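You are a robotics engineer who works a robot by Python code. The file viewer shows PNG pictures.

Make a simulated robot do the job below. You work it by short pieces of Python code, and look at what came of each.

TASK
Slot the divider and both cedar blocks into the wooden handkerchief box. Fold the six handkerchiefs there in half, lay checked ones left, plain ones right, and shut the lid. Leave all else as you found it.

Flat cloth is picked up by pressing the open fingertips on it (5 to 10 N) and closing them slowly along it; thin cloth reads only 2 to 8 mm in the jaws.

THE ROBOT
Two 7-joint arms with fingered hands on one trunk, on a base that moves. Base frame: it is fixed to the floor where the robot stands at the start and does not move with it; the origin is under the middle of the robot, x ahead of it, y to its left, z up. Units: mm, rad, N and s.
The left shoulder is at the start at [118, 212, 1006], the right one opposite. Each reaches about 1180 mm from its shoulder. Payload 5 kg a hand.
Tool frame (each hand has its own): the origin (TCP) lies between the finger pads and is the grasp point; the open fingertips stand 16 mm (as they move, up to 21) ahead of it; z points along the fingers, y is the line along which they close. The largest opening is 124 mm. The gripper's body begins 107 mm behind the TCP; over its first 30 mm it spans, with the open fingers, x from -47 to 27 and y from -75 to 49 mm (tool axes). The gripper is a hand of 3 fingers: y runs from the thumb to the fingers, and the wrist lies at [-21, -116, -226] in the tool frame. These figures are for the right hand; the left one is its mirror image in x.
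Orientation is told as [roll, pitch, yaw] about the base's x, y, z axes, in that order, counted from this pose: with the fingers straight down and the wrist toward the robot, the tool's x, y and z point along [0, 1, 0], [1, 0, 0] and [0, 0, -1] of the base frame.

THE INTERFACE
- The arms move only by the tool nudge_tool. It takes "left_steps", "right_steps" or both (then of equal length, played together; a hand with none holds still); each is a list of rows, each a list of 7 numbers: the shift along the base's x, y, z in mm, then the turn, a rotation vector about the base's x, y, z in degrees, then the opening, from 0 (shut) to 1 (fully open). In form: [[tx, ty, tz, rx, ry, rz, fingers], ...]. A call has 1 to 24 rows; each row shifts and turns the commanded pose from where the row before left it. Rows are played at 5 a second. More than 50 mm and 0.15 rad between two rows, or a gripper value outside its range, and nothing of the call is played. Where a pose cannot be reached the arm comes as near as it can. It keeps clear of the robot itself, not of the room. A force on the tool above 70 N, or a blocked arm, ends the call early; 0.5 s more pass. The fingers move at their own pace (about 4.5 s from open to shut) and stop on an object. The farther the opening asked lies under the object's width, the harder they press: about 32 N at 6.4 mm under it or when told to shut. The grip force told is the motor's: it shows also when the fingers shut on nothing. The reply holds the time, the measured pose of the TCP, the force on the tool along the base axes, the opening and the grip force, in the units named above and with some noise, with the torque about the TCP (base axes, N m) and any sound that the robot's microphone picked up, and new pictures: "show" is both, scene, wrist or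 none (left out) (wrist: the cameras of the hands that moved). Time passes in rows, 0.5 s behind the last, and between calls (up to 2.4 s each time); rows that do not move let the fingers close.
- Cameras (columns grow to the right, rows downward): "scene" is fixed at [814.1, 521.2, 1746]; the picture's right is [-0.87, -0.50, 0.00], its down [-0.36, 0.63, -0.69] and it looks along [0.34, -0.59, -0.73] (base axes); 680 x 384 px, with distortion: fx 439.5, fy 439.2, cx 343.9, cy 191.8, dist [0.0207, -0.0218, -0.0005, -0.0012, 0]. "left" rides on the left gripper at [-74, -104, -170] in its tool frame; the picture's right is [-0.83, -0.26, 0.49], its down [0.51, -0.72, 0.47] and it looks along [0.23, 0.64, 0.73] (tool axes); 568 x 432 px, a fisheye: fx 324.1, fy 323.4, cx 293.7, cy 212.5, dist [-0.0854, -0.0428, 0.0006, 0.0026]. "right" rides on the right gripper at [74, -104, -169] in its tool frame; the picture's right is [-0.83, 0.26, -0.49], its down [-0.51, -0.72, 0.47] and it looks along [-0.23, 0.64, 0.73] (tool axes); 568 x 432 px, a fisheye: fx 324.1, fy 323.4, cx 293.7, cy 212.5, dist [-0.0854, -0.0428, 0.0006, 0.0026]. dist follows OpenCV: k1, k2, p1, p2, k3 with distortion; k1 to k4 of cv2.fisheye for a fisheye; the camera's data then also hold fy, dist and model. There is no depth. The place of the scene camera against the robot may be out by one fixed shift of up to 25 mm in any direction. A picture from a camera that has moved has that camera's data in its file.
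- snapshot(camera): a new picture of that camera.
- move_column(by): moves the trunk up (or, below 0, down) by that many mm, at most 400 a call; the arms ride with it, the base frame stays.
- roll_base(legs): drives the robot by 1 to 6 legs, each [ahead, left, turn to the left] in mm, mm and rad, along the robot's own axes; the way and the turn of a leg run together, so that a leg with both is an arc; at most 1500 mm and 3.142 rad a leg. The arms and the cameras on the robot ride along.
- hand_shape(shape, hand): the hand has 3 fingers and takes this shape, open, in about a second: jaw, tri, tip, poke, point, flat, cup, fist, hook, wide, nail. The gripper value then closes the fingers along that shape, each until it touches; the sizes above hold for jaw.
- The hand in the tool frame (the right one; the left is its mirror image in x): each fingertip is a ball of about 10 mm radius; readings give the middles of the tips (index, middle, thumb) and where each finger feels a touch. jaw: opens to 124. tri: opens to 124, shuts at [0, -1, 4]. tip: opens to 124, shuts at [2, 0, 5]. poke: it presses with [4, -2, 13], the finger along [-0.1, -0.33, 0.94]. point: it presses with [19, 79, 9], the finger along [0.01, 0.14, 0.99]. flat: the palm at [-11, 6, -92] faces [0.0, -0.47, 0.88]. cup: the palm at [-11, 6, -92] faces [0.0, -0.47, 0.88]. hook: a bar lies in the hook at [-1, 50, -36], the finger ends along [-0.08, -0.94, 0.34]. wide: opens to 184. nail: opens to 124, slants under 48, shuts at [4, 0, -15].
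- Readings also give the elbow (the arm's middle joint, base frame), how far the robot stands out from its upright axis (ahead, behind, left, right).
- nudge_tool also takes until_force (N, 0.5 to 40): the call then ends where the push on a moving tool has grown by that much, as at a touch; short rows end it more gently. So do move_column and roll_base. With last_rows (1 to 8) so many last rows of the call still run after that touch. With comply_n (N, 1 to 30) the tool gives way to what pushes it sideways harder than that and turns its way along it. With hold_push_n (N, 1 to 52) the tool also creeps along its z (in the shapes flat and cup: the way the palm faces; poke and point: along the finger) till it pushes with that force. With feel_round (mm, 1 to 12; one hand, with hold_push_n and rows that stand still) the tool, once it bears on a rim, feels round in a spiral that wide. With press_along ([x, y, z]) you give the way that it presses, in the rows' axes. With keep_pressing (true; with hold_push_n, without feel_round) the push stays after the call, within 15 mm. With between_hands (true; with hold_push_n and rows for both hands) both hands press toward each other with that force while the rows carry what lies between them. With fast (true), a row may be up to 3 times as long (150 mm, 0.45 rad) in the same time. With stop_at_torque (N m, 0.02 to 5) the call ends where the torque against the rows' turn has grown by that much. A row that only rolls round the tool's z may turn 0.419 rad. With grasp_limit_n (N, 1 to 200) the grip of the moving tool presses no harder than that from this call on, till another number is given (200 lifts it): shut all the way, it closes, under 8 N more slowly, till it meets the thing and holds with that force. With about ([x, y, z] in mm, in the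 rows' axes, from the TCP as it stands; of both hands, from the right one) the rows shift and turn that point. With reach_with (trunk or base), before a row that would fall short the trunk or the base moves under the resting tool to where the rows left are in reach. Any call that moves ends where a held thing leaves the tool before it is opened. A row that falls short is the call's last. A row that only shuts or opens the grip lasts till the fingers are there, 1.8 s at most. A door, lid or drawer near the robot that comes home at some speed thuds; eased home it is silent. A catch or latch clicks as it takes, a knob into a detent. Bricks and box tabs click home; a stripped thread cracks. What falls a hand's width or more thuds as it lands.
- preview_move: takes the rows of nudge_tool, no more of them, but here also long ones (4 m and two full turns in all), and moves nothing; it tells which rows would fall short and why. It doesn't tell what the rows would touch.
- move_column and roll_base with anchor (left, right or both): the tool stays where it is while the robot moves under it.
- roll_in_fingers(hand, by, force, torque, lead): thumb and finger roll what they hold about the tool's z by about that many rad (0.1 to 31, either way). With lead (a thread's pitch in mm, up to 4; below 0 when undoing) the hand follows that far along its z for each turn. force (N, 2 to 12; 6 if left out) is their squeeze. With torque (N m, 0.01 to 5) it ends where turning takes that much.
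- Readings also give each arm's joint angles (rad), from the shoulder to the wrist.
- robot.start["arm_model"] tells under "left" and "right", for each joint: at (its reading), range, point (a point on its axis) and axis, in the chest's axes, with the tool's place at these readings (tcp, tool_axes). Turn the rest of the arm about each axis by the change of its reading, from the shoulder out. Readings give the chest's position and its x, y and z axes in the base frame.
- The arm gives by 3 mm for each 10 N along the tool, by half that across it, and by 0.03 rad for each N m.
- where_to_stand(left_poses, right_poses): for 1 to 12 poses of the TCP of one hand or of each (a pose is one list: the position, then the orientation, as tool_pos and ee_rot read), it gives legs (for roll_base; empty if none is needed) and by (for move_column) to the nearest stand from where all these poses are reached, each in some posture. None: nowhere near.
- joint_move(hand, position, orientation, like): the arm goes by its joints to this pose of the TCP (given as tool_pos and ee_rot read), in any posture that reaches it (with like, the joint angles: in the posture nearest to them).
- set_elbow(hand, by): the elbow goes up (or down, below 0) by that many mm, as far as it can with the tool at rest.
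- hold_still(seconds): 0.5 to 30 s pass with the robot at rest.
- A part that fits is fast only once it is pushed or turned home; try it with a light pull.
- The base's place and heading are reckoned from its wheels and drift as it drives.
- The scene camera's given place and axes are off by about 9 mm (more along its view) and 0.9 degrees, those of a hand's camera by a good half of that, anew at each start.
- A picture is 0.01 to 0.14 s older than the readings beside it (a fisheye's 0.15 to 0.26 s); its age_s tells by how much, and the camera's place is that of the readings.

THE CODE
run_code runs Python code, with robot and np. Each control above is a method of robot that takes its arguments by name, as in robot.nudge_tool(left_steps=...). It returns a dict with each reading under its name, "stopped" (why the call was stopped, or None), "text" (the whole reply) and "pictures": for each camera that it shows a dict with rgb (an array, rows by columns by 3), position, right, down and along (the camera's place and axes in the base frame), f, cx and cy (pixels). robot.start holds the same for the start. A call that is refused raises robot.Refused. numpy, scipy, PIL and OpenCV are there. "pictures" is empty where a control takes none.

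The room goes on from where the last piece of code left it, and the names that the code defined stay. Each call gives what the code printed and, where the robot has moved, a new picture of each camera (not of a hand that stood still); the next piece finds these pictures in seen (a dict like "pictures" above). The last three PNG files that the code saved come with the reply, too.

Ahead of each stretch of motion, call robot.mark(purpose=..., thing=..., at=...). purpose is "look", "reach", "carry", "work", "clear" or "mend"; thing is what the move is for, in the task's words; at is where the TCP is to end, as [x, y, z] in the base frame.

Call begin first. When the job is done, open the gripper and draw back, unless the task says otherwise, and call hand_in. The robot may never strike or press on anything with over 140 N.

Request:
begin()

```text
The code runs in /workdir/runs/start0.
t: 0.0
left_tool_pos: [804.0, 61.7, 934.4]
left_ee_rot: [0.0, 0.004, 0.003]
left_ft_force: [0.0, 0.0, 0.0]
left_wrist_torque: [0.0, 0.0, 0.0]
left_opening: 123.7
left_finger_force: 0.0
left_shape: jaw
left_fingertips: [[-9.0, 71.0, 3.3], [16.1, 72.1, 4.6], [-0.4, -72.0, 1.5]]
left_joint angles: [2.185, 0.606, -1.122, 1.869, 1.007, -1.716, 1.089]
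left_elbow: [530.0, 457.9, 986.2]
right_tool_pos: [642.3, -526.5, 1013.5]
right_ee_rot: [0.005, 0.002, 0.005]
right_ft_force: [0.0, 0.0, 0.0]
right_wrist_torque: [0.0, 0.0, 0.0]
right_opening: 123.7
right_finger_force: 0.0
right_shape: jaw
right_fingertips: [[9.1, 71.5, 4.2], [-15.6, 71.6, 5.2], [-0.5, -72.5, 1.6]]
right_joint angles: [0.792, 1.644, 0.377, 1.943, 1.571, -1.379, 0.403]
right_elbow: [147.3, -688.0, 1057.9]
trunk travel left (down, up): [-197.0, 366.0]
robot x, y, heading: [2.1, -2.9, -0.002]
stands out: [900.0, 300.0, 550.0, 770.0]
chest position: [103.0, -0.1, 1019.4]
chest axes: [[0.7644, 0.0001, -0.6448], [-0.0001, 1.0, 0.0], [0.6448, 0.0001, 0.7644]]
at 0 s; pictures: scene, right, left
```

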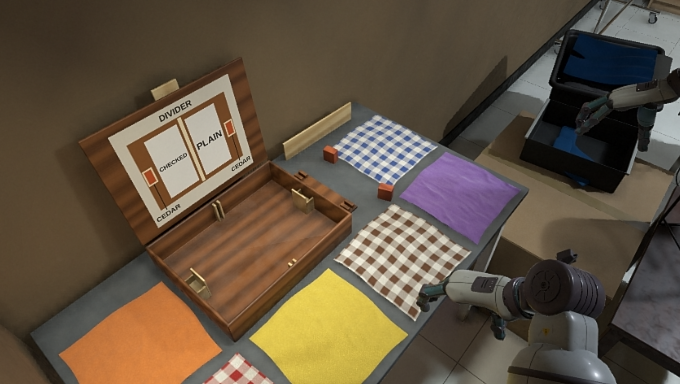

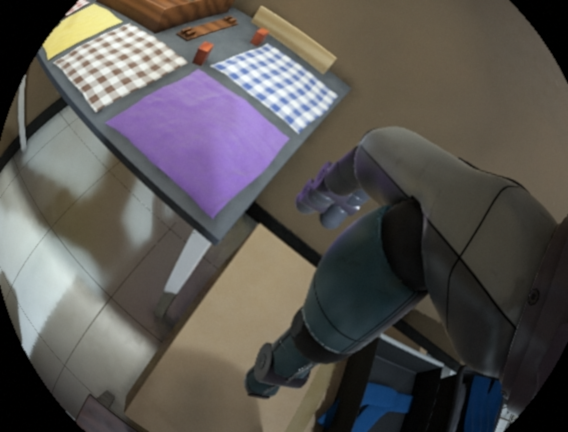

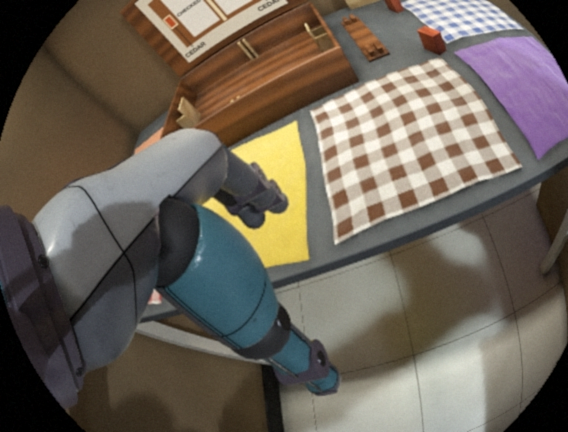

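```python
import numpy as np, cv2, json
from PIL import Image
print(robot.start.keys())
for k,v in robot.start.items():
    if k not in('pictures','text'): print(k, v)
for k,p in robot.start['pictures'].items():
    print(k,{a:b for a,b in p.items() if a!='rgb'})
def big(p,box=None,s=3,name='a.png'):
    im=p['rgb'] if isinstance(p,dict) else p
    if box: 
        x0,y0,x1,y1=box; im=im[y0:y1,x0:x1]
    im=cv2.resize(np.ascontiguousarray(im),None,fx=s,fy=s,interpolation=cv2.INTER_CUBIC)
    Image.fromarray(im).save(name)
P=robot.start['pictures']
big(P['scene'],None,2.5,'a.png')
big(P['scene'],(120,80,420,350),5,'b.png')
big(P['left'],(120,0,568,250),3.5,'c.png')
```

```text
dict_keys(['stopped', 'text', 't', 'left_tool_pos', 'left_ee_rot', 'left_ft_force', 'left_wrist_torque', 'left_opening', 'left_finger_force', 'left_shape', 'left_fingertips', 'left_joint angles', 'left_elbow', 'right_tool_pos', 'right_ee_rot', 'right_ft_force', 'right_wrist_torque', 'right_opening', 'right_finger_force', 'right_shape', 'right_fingertips', 'right_joint angles', 'right_elbow', 'trunk travel left (down, up)', 'robot x, y, heading', 'stands out', 'chest position', 'chest axes', 'pictures', 'arm_model'])
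stopped None
t 0.0
left_tool_pos [804.0, 61.7, 934.4]
left_ee_rot [0.0, 0.004, 0.003]
left_ft_force [0.0, 0.0, 0.0]
left_wrist_torque [0.0, 0.0, 0.0]
left_opening 123.7
left_finger_force 0.0
left_shape jaw
left_fingertips [[-9.0, 71.0, 3.3], [16.1, 72.1, 4.6], [-0.4, -72.0, 1.5]]
left_joint angles [2.185, 0.606, -1.122, 1.869, 1.007, -1.716, 1.089]
left_elbow [530.0, 457.9, 986.2]
right_tool_pos [642.3, -526.5, 1013.5]
right_ee_rot [0.005, 0.002, 0.005]
right_ft_force [0.0, 0.0, 0.0]
right_wrist_torque [0.0, 0.0, 0.0]
right_opening 123.7
right_finger_force 0.0
right_shape jaw
right_fingertips [[9.1, 71.5, 4.2], [-15.6, 71.6, 5.2], [-0.5, -72.5, 1.6]]
right_joint angles [0.792, 1.644, 0.377, 1.943, 1.571, -1.379, 0.403]
right_elbow [147.3, -688.0, 1057.9]
trunk travel left (down, up) [-197.0, 366.0]
robot x, y, heading [2.1, -2.9, -0.002]
stands out [900.0, 300.0, 550.0, 770.0]
chest position [103.0, -0.1, 1019.4]
chest axes [[0.7644, 0.0001, -0.6448], [-0.0001, 1.0, 0.0], [0.6448, 0.0001, 0.7644]]
arm_model {'left': {'at': [2.18445, 0.6058, -1.12277, 1.86907, 1.00636, -1.71566, 1.08856], 'range': [[-1.15192, 2.96706], [-0.40143, 2.56563], [-2.56563, 2.56563], [0.03491, 2.51327], [-2.86234, 2.86234], [-2.00713, 2.00713], [-3.00197, 3.00197]], 'point': [[20.0, 127.9, 0.0], [20.0, 211.7, 0.0], [116.5, 293.4, 67.9], [347.6, 457.5, 249.8], [367.6, 345.5, 341.0], [357.1, 82.6, 485.7], [410.7, 82.7, 473.3]], 'axis': [[0.0, -1.0, 0.0], [-0.5758, 0.0, 0.8176], [-0.6721, -0.5694, -0.4734], [0.7207, -0.3561, -0.5948], [0.0349, 0.8755, -0.4819], [-0.1994, -0.4664, -0.8618], [-0.9741, -0.0016, 0.2263]], 'slides': [False, False, False, False, False, False, False], 'tcp': [590.6, 61.5, 387.1], 'tool_axes': [[-0.0022, 1.0, -0.0025], [0.7669, 0.0033, 0.6418], [0.6418, -0.0005, -0.7669]]},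 'right': {'at': [0.79151, 1.64445, 0.37647, 1.94308, 1.57115, -1.37951, 0.40317], 'range': [[-1.15192, 2.96706], [-0.40143, 2.56563], [-2.56563, 2.56563], [0.03491, 2.51327], [-2.86234, 2.86234], [-2.00713, 2.00713], [-3.00197, 3.00197]], 'point': [[20.0, -128.0, 0.0], [20.0, -211.7, 0.0], [12.5, -354.9, 7.4], [9.0, -687.9, 57.8], [66.8, -666.1, 189.9], [182.3, -549.6, 441.3], [235.9, -549.2, 429.0]], 'axis': [[0.0, -1.0, 0.0], [-0.7027, 0.0, -0.7115], [-0.0524, -0.9973, 0.0518], [-0.9182, 0.0685, 0.3902], [0.3848, 0.3879, 0.8375], [0.0944, -0.9192, 0.3824], [0.9746, 0.0069, -0.224]], 'slides': [False, False, False, False, False, False, False], 'tcp': [415.9, -526.6, 343.3], 'tool_axes': [[-0.0071, 1.0, 0.0], [0.7654, 0.0054, 0.6436], [0.6435, 0.0046, -0.7654]]}}
scene {'position': array([ 814.1,  521.2, 1746. ]), 'right': array([-0.8666, -0.4991,  0.    ]), 'down': array([-0.3636,  0.6313, -0.685 ]), 'along': array([ 0.3419, -0.5936, -0.7285]), 'f': 439.5, 'cx': 343.9, 'cy': 191.8, 'fy': 439.2, 'dist': array([ 0.0207, -0.0218, -0.0005, -0.0012,  0.    ]), 'model': 'radial', 'age_s': 0.094}
right {'position': array([ 538.8, -452.9, 1183.8]), 'right': array([ 0.268 , -0.8311,  0.4873]), 'down': array([-0.7202, -0.5088, -0.4716]), 'along': array([ 0.6399, -0.2245, -0.7349]), 'f': 324.1, 'cx': 293.7, 'cy': 212.5, 'fy': 323.4, 'dist': array([-0.0854, -0.0428,  0.0006,  0.0026]), 'model': 'fisheye', 'age_s': 0.207}
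left {'position': array([ 700.9,  -12.1, 1105.2]), 'right': array([-0.2614, -0.8312, -0.4907]), 'down': array([-0.7258,  0.5044, -0.4677]), 'along': array([ 0.6363,  0.2339, -0.7352]), 'f': 324.1, 'cx': 293.7, 'cy': 212.5, 'fy': 323.4, 'dist': array([-0.0854, -0.0428,  0.0006,  0.0026]), 'model': 'fisheye', 'age_s': 0.181}
at 0 s; pictures: a.png, b.png, c.png
```

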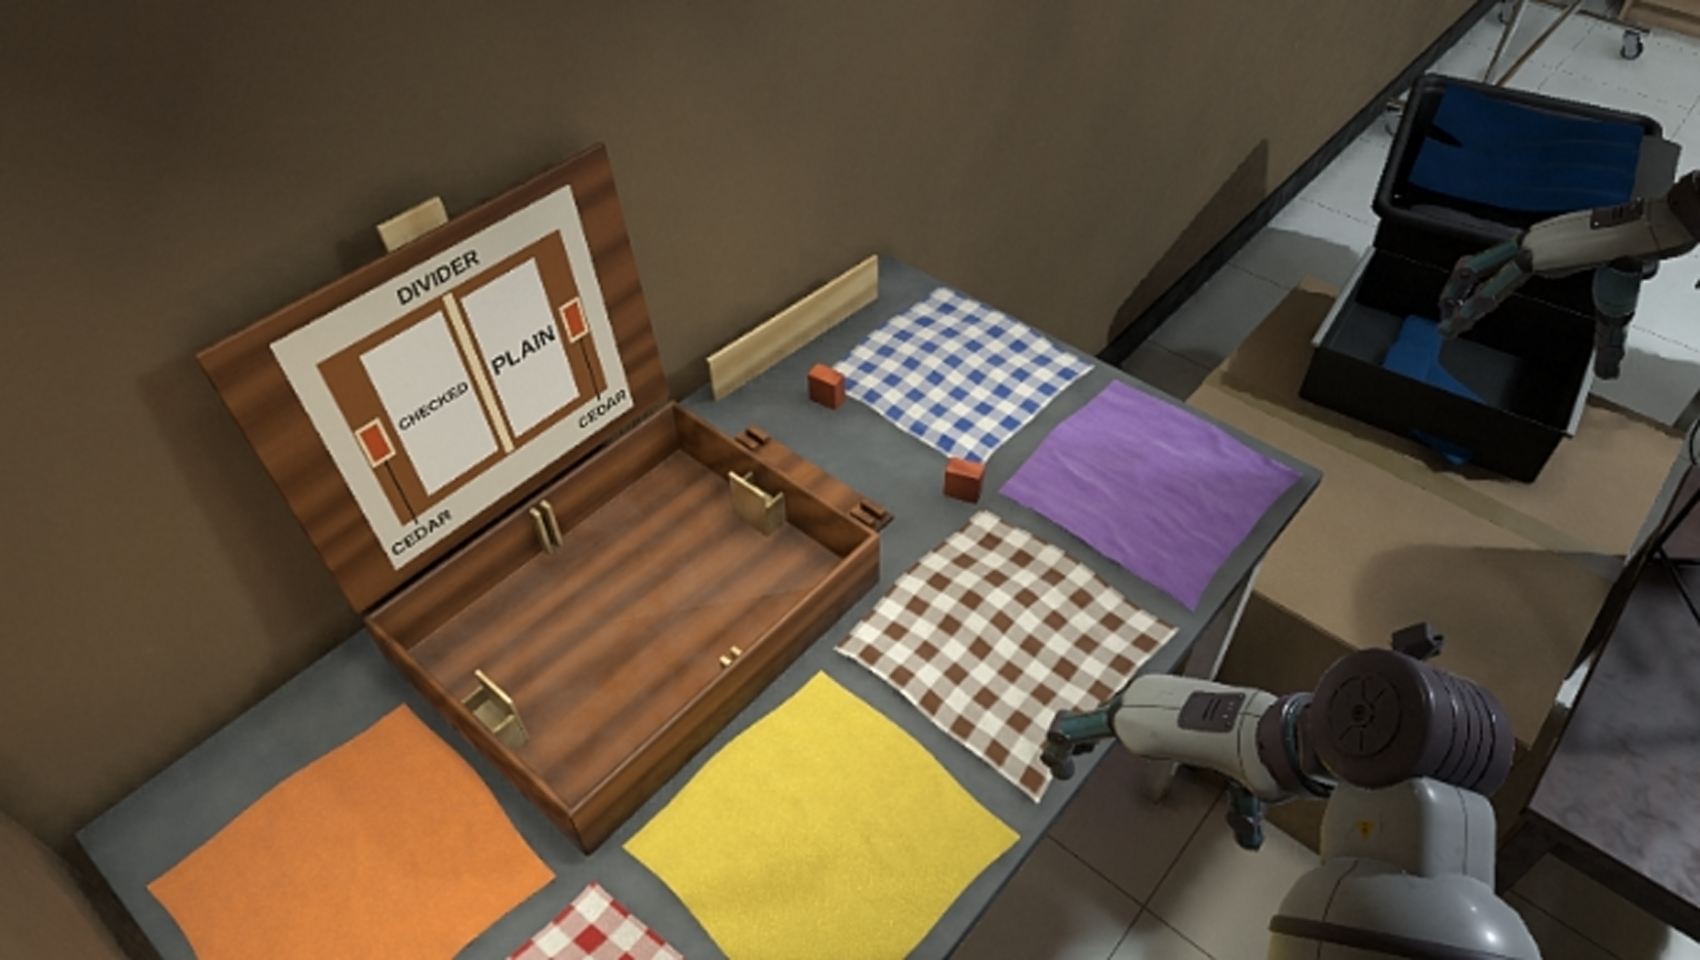

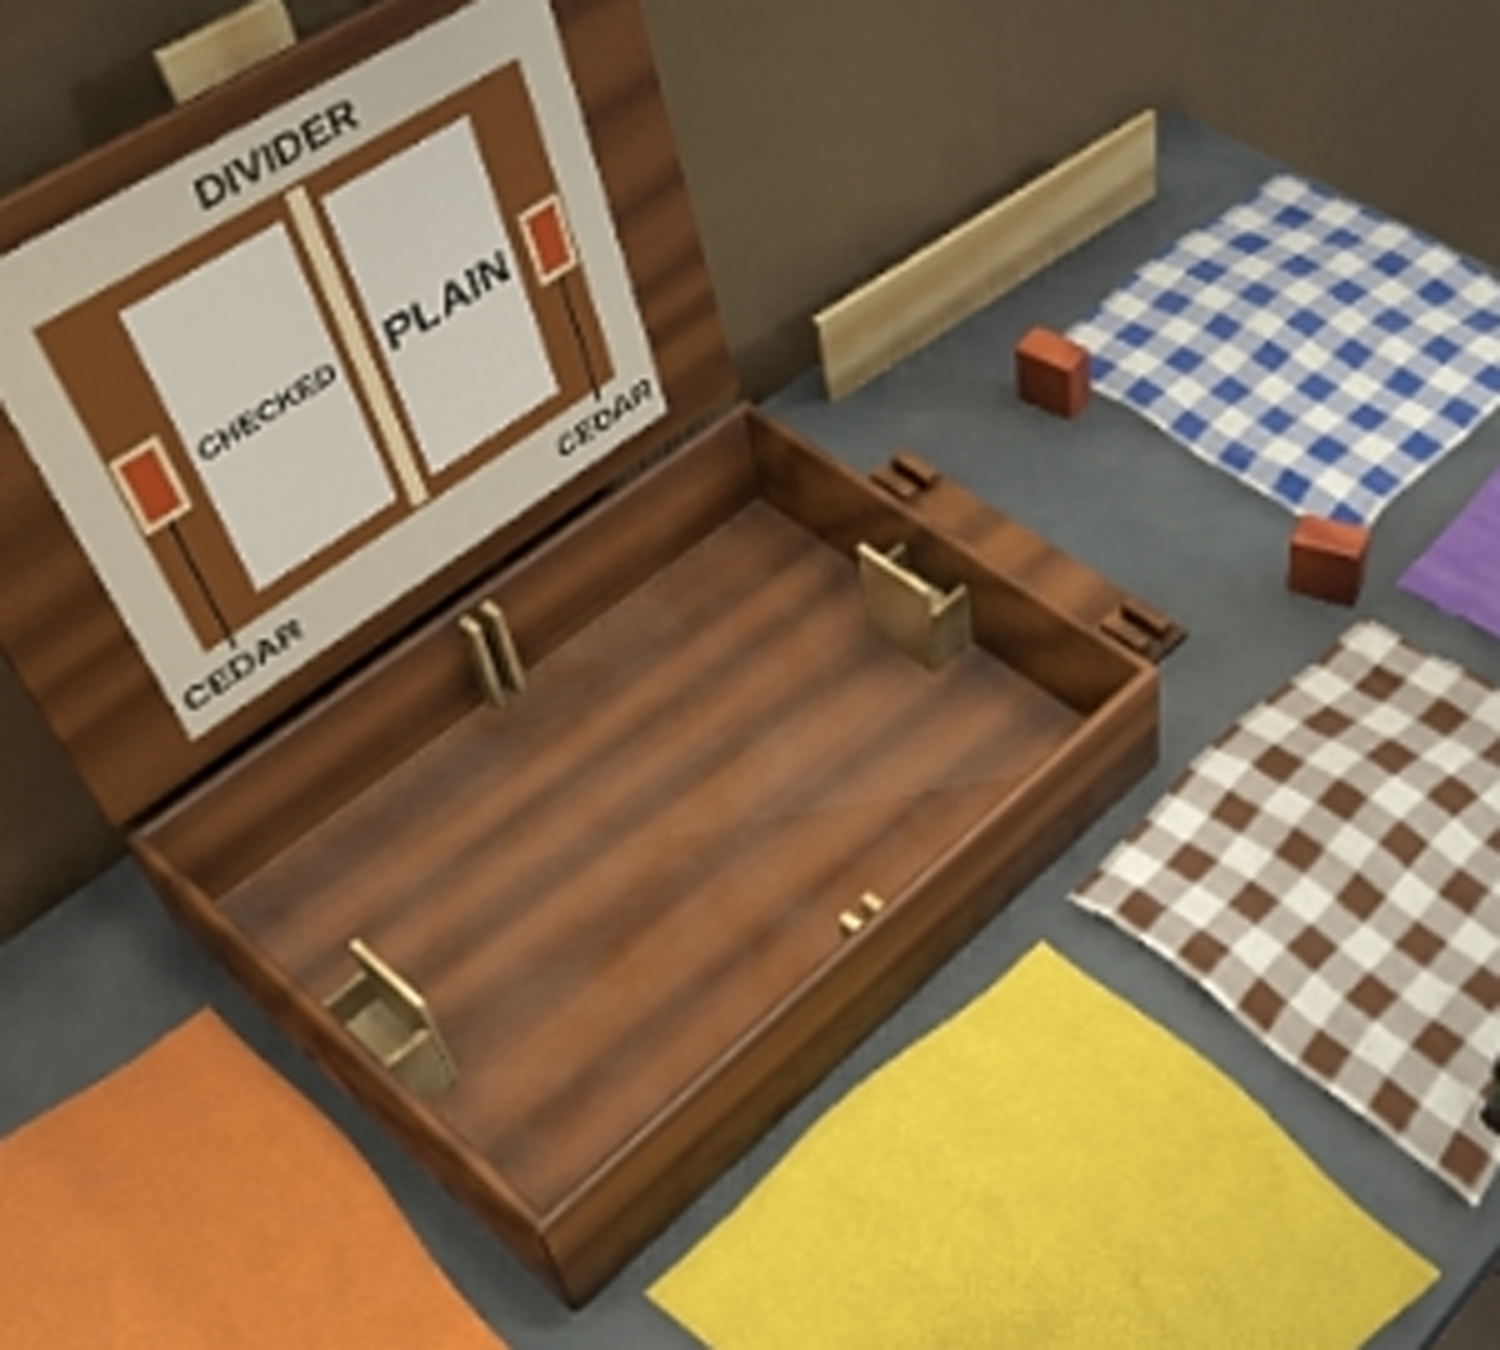

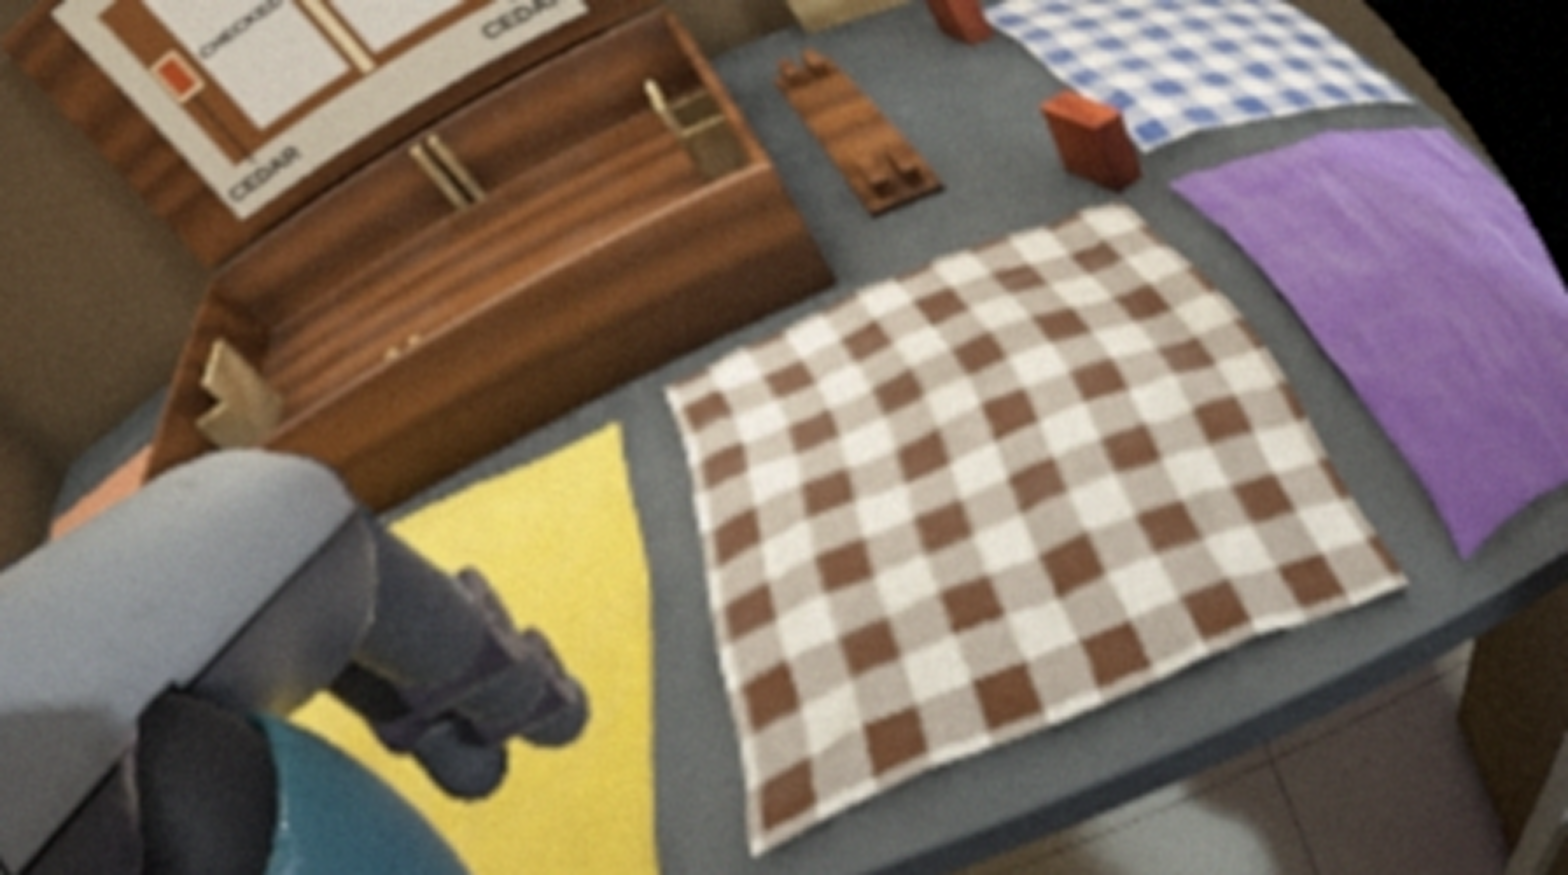

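```python
from scipy.spatial.transform import Rotation as Rot
from scipy.optimize import least_squares
def ray(p,u,v):
    K=np.array([[p['f'],0,p['cx']],[0,p['fy'],p['cy']],[0,0,1.]])
    pt=np.array([[[u,v]]],float)
    if p['model']=='fisheye':
        xd=(u-p['cx'])/p['f']; yd=(v-p['cy'])/p['fy']; rd=np.hypot(xd,yd); k=p['dist']
        th=rd
        for _ in range(30):
            f=th*(1+k[0]*th**2+k[1]*th**4+k[2]*th**6+k[3]*th**8)-rd
            df=1+3*k[0]*th**2+5*k[1]*th**4+7*k[2]*th**6+9*k[3]*th**8
            th-=f/df
        c=np.array([np.sin(th)*xd/max(rd,1e-9),np.sin(th)*yd/max(rd,1e-9),np.cos(th)])
    else:
        n=cv2.undistortPoints(pt,K,np.array(p['dist'],float))[0,0]; c=np.array([n[0],n[1],1.])
    d=c[0]*p['right']+c[1]*p['down']+c[2]*p['along']
    return np.array(p['position'],float),d/np.linalg.norm(d)
def proj(p,X):
    X=np.atleast_2d(np.array(X,float))-p['position']
    c=np.stack([X@p['right'],X@p['down'],X@p['along']],1); k=p['dist']
    if p['model']=='fisheye':
        r=np.hypot(c[:,0],c[:,1]); th=np.arctan2(r,c[:,2])
        td=th*(1+k[0]*th**2+k[1]*th**4+k[2]*th**6+k[3]*th**8)
        x=td*c[:,0]/np.maximum(r,1e-9); y=td*c[:,1]/np.maximum(r,1e-9)
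    else:
        a=c[:,0]/c[:,2]; b=c[:,1]/c[:,2]; r2=a*a+b*b
        rad=1+k[0]*r2+k[1]*r2**2+k[4]*r2**3
        x=a*rad+2*k[2]*a*b+k[3]*(r2+2*a*a); y=b*rad+k[2]*(r2+2*b*b)+2*k[3]*a*b
    return np.stack([p['f']*x+p['cx'],p['fy']*y+p['cy']],1)
def onz(p,u,v,z):
    o,d=ray(p,u,v); return o+d*(z-o[2])/d[2]
def tri(obs):
    A=np.zeros((3,3));b=np.zeros(3);R=[]
    for p,u,v in obs:
        o,d=ray(p,u,v);M=np.eye(3)-np.outer(d,d);A+=M;b+=M@o;R.append((o,M))
    X=np.linalg.solve(A,b)
    return X,[round(float(np.linalg.norm(M@(X-o))),1) for o,M in R]
def avg(cam,n=6):
    ps=[robot.snapshot(camera=cam)['pictures'][cam] for _ in range(n)]
    p=dict(ps[-1]); p['rgb']=np.mean([q['rgb'].astype(float) for q in ps],0).round().astype(np.uint8); return p
np.set_printoptions(precision=1,suppress=True)
def grid(p,box,s,name,step=10,pts=None,gamma=1.0):
    x0,y0,x1,y1=box
    im=p['rgb'][y0:y1,x0:x1]
    if gamma!=1: im=(255*(im/255.)**gamma).astype(np.uint8)
    im=cv2.resize(np.ascontiguousarray(im),None,fx=s,fy=s,interpolation=cv2.INTER_CUBIC)
    f=lambda u,v:(int(round((u-x0+.5)*s-.5)),int(round((v-y0+.5)*s-.5)))
    for u in range((x0//step+1)*step,x1,step):
        a=f(u,y0)[0]; cv2.line(im,(a,0),(a,8),(255,255,0),1); cv2.putText(im,str(u),(a-12,20),0,.4,(255,255,0),1)
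        for v in range((y0//step+1)*step,y1,step):
            cv2.circle(im,f(u,v),1,(0,255,255),-1)
    for v in range((y0//step+1)*step,y1,step):
        a=f(x0,v)[1]; cv2.line(im,(0,a),(8,a),(255,255,0),1); cv2.putText(im,str(v),(10,a+4),0,.4,(255,255,0),1)
    if pts is not None:
        for u,v in pts: cv2.drawMarker(im,f(u,v),(0,255,0),cv2.MARKER_CROSS,9,1)
    Image.fromarray(im).save(name)
S0=avg('scene');L0=avg('left');R0=avg('right')
print(robot.snapshot(camera='scene')['text'][:300])
grid(R0,(20,0,360,250),4.5,'a.png',step=20,gamma=.8)
grid(S0,(260,85,420,240),9,'b.png',gamma=.8)
grid(L0,(290,0,480,100),8,'c.png',gamma=.8)
```

```text
taken
at 0 s; pictures: a.png, b.png, c.png
```

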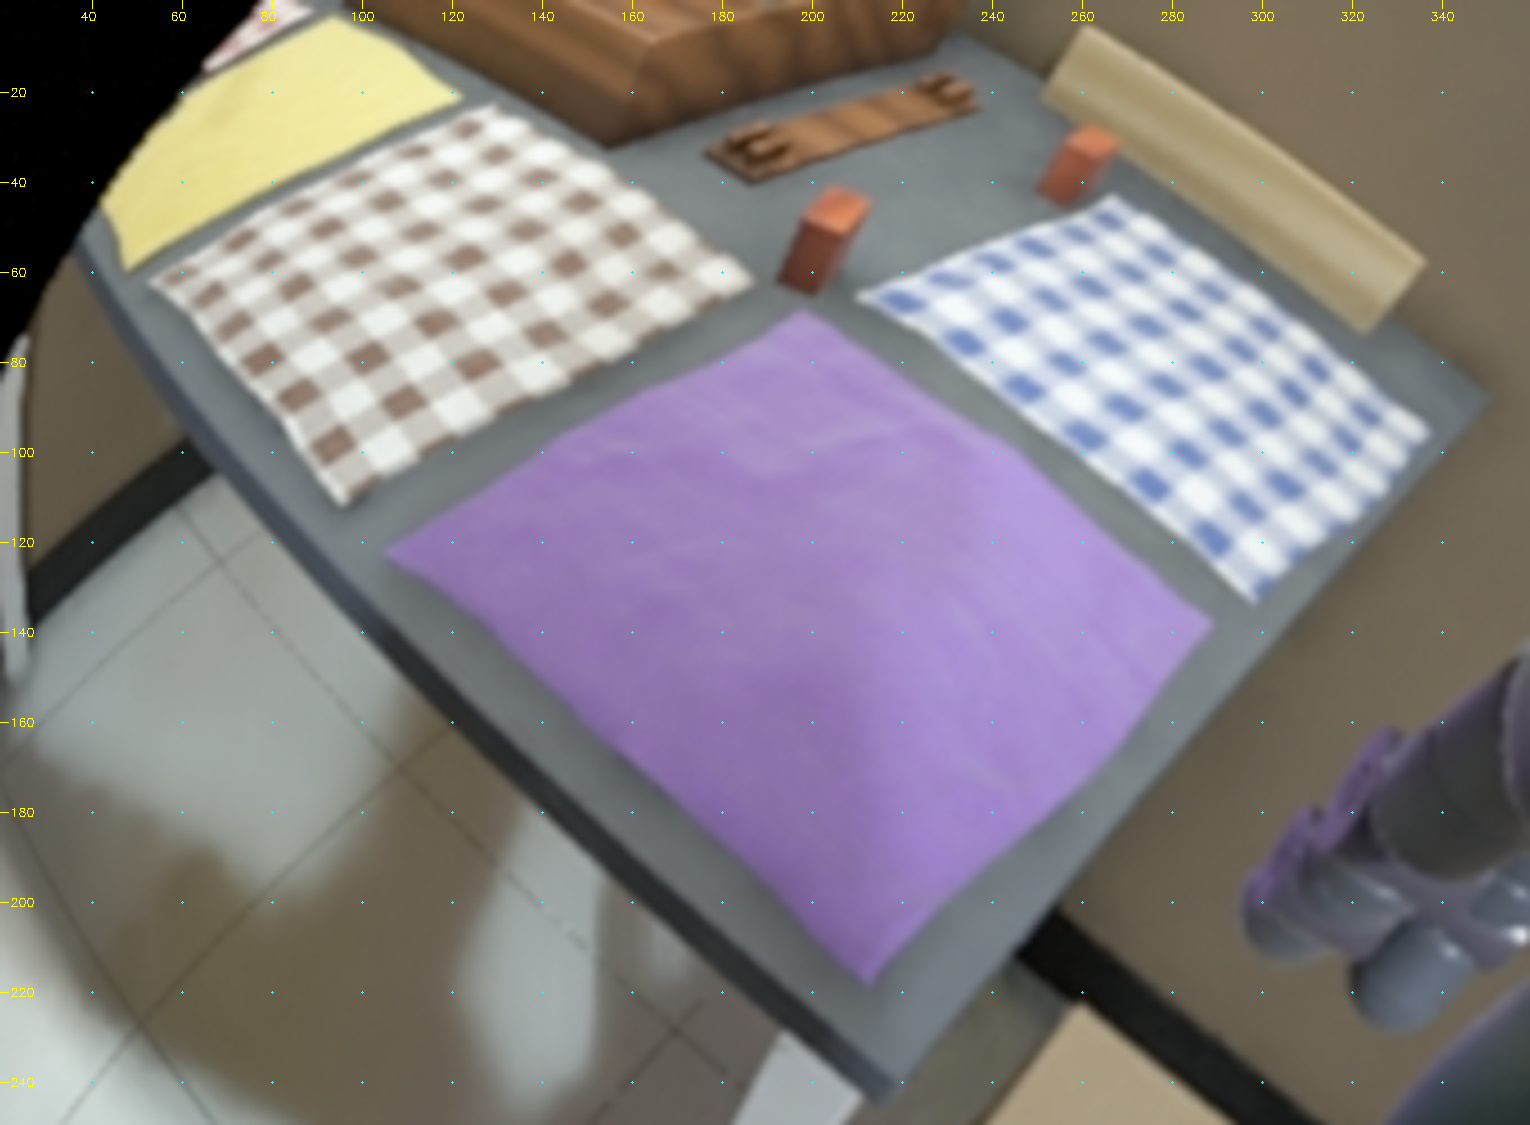

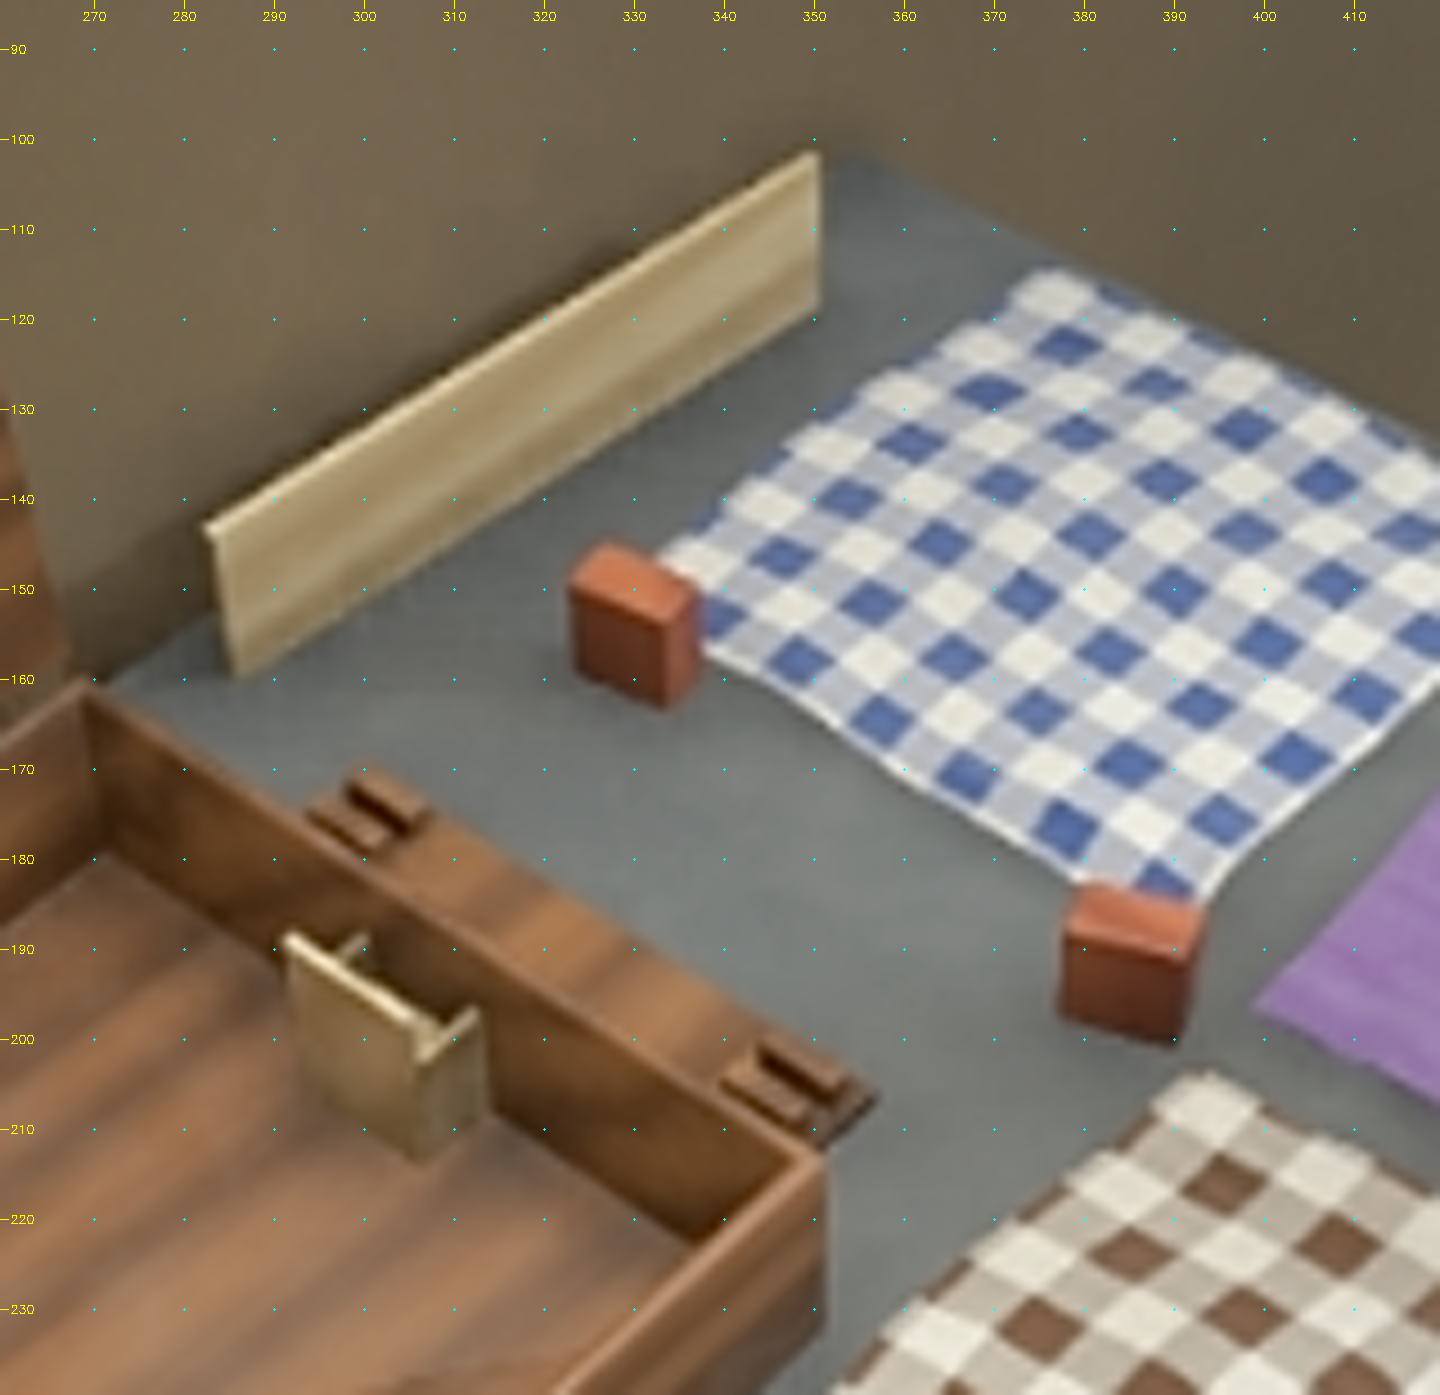

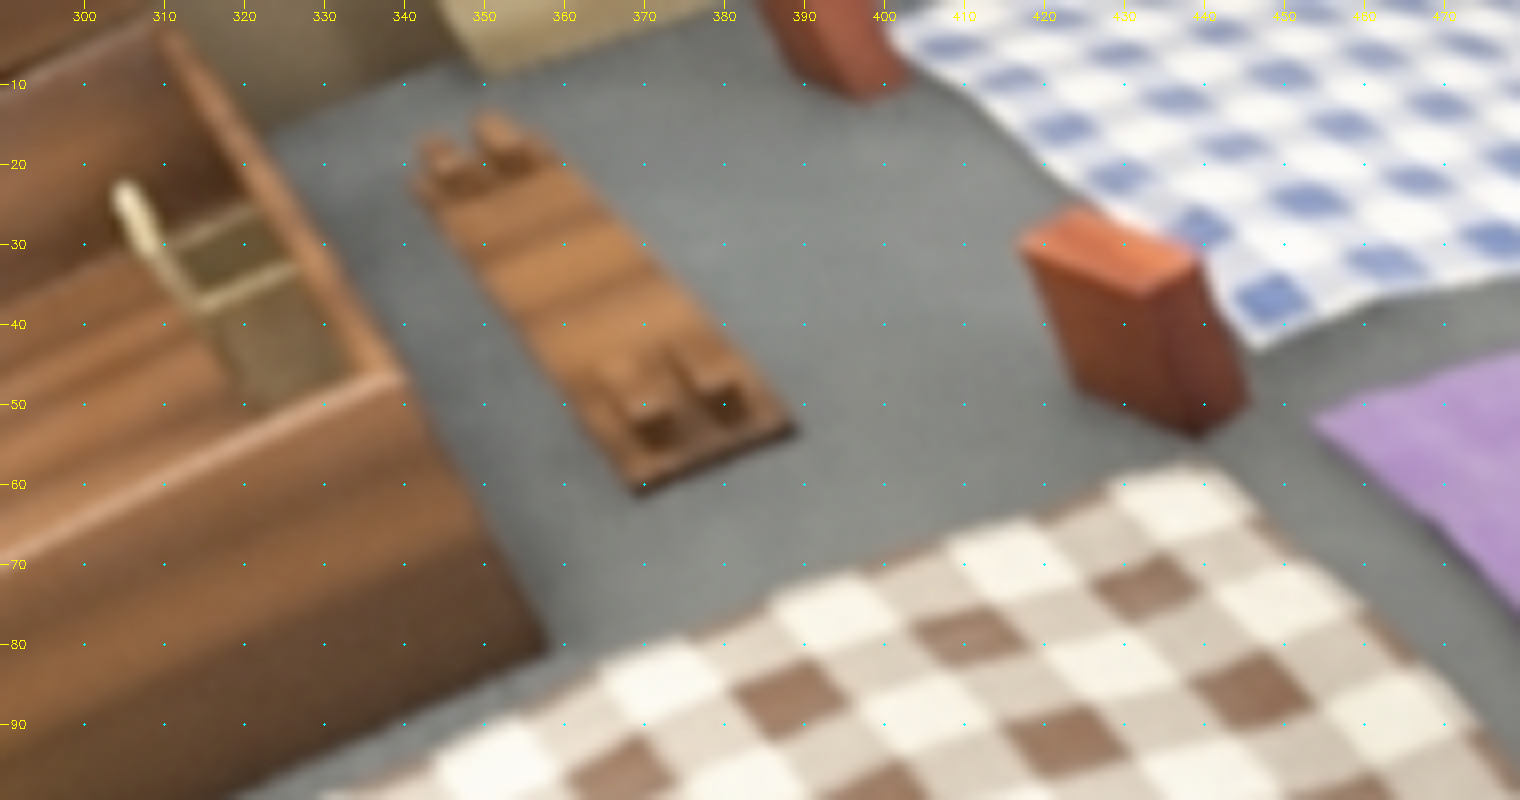

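```python
grid(S0,(130,140,370,350),6,'a.png',gamma=.8)
grid(S0,(320,130,540,340),6.5,'b.png',gamma=.8)
grid(L0,(140,0,568,290),3.6,'c.png',step=20,gamma=.8)
```

```text
at 0 s; pictures: a.png, b.png, c.png
```

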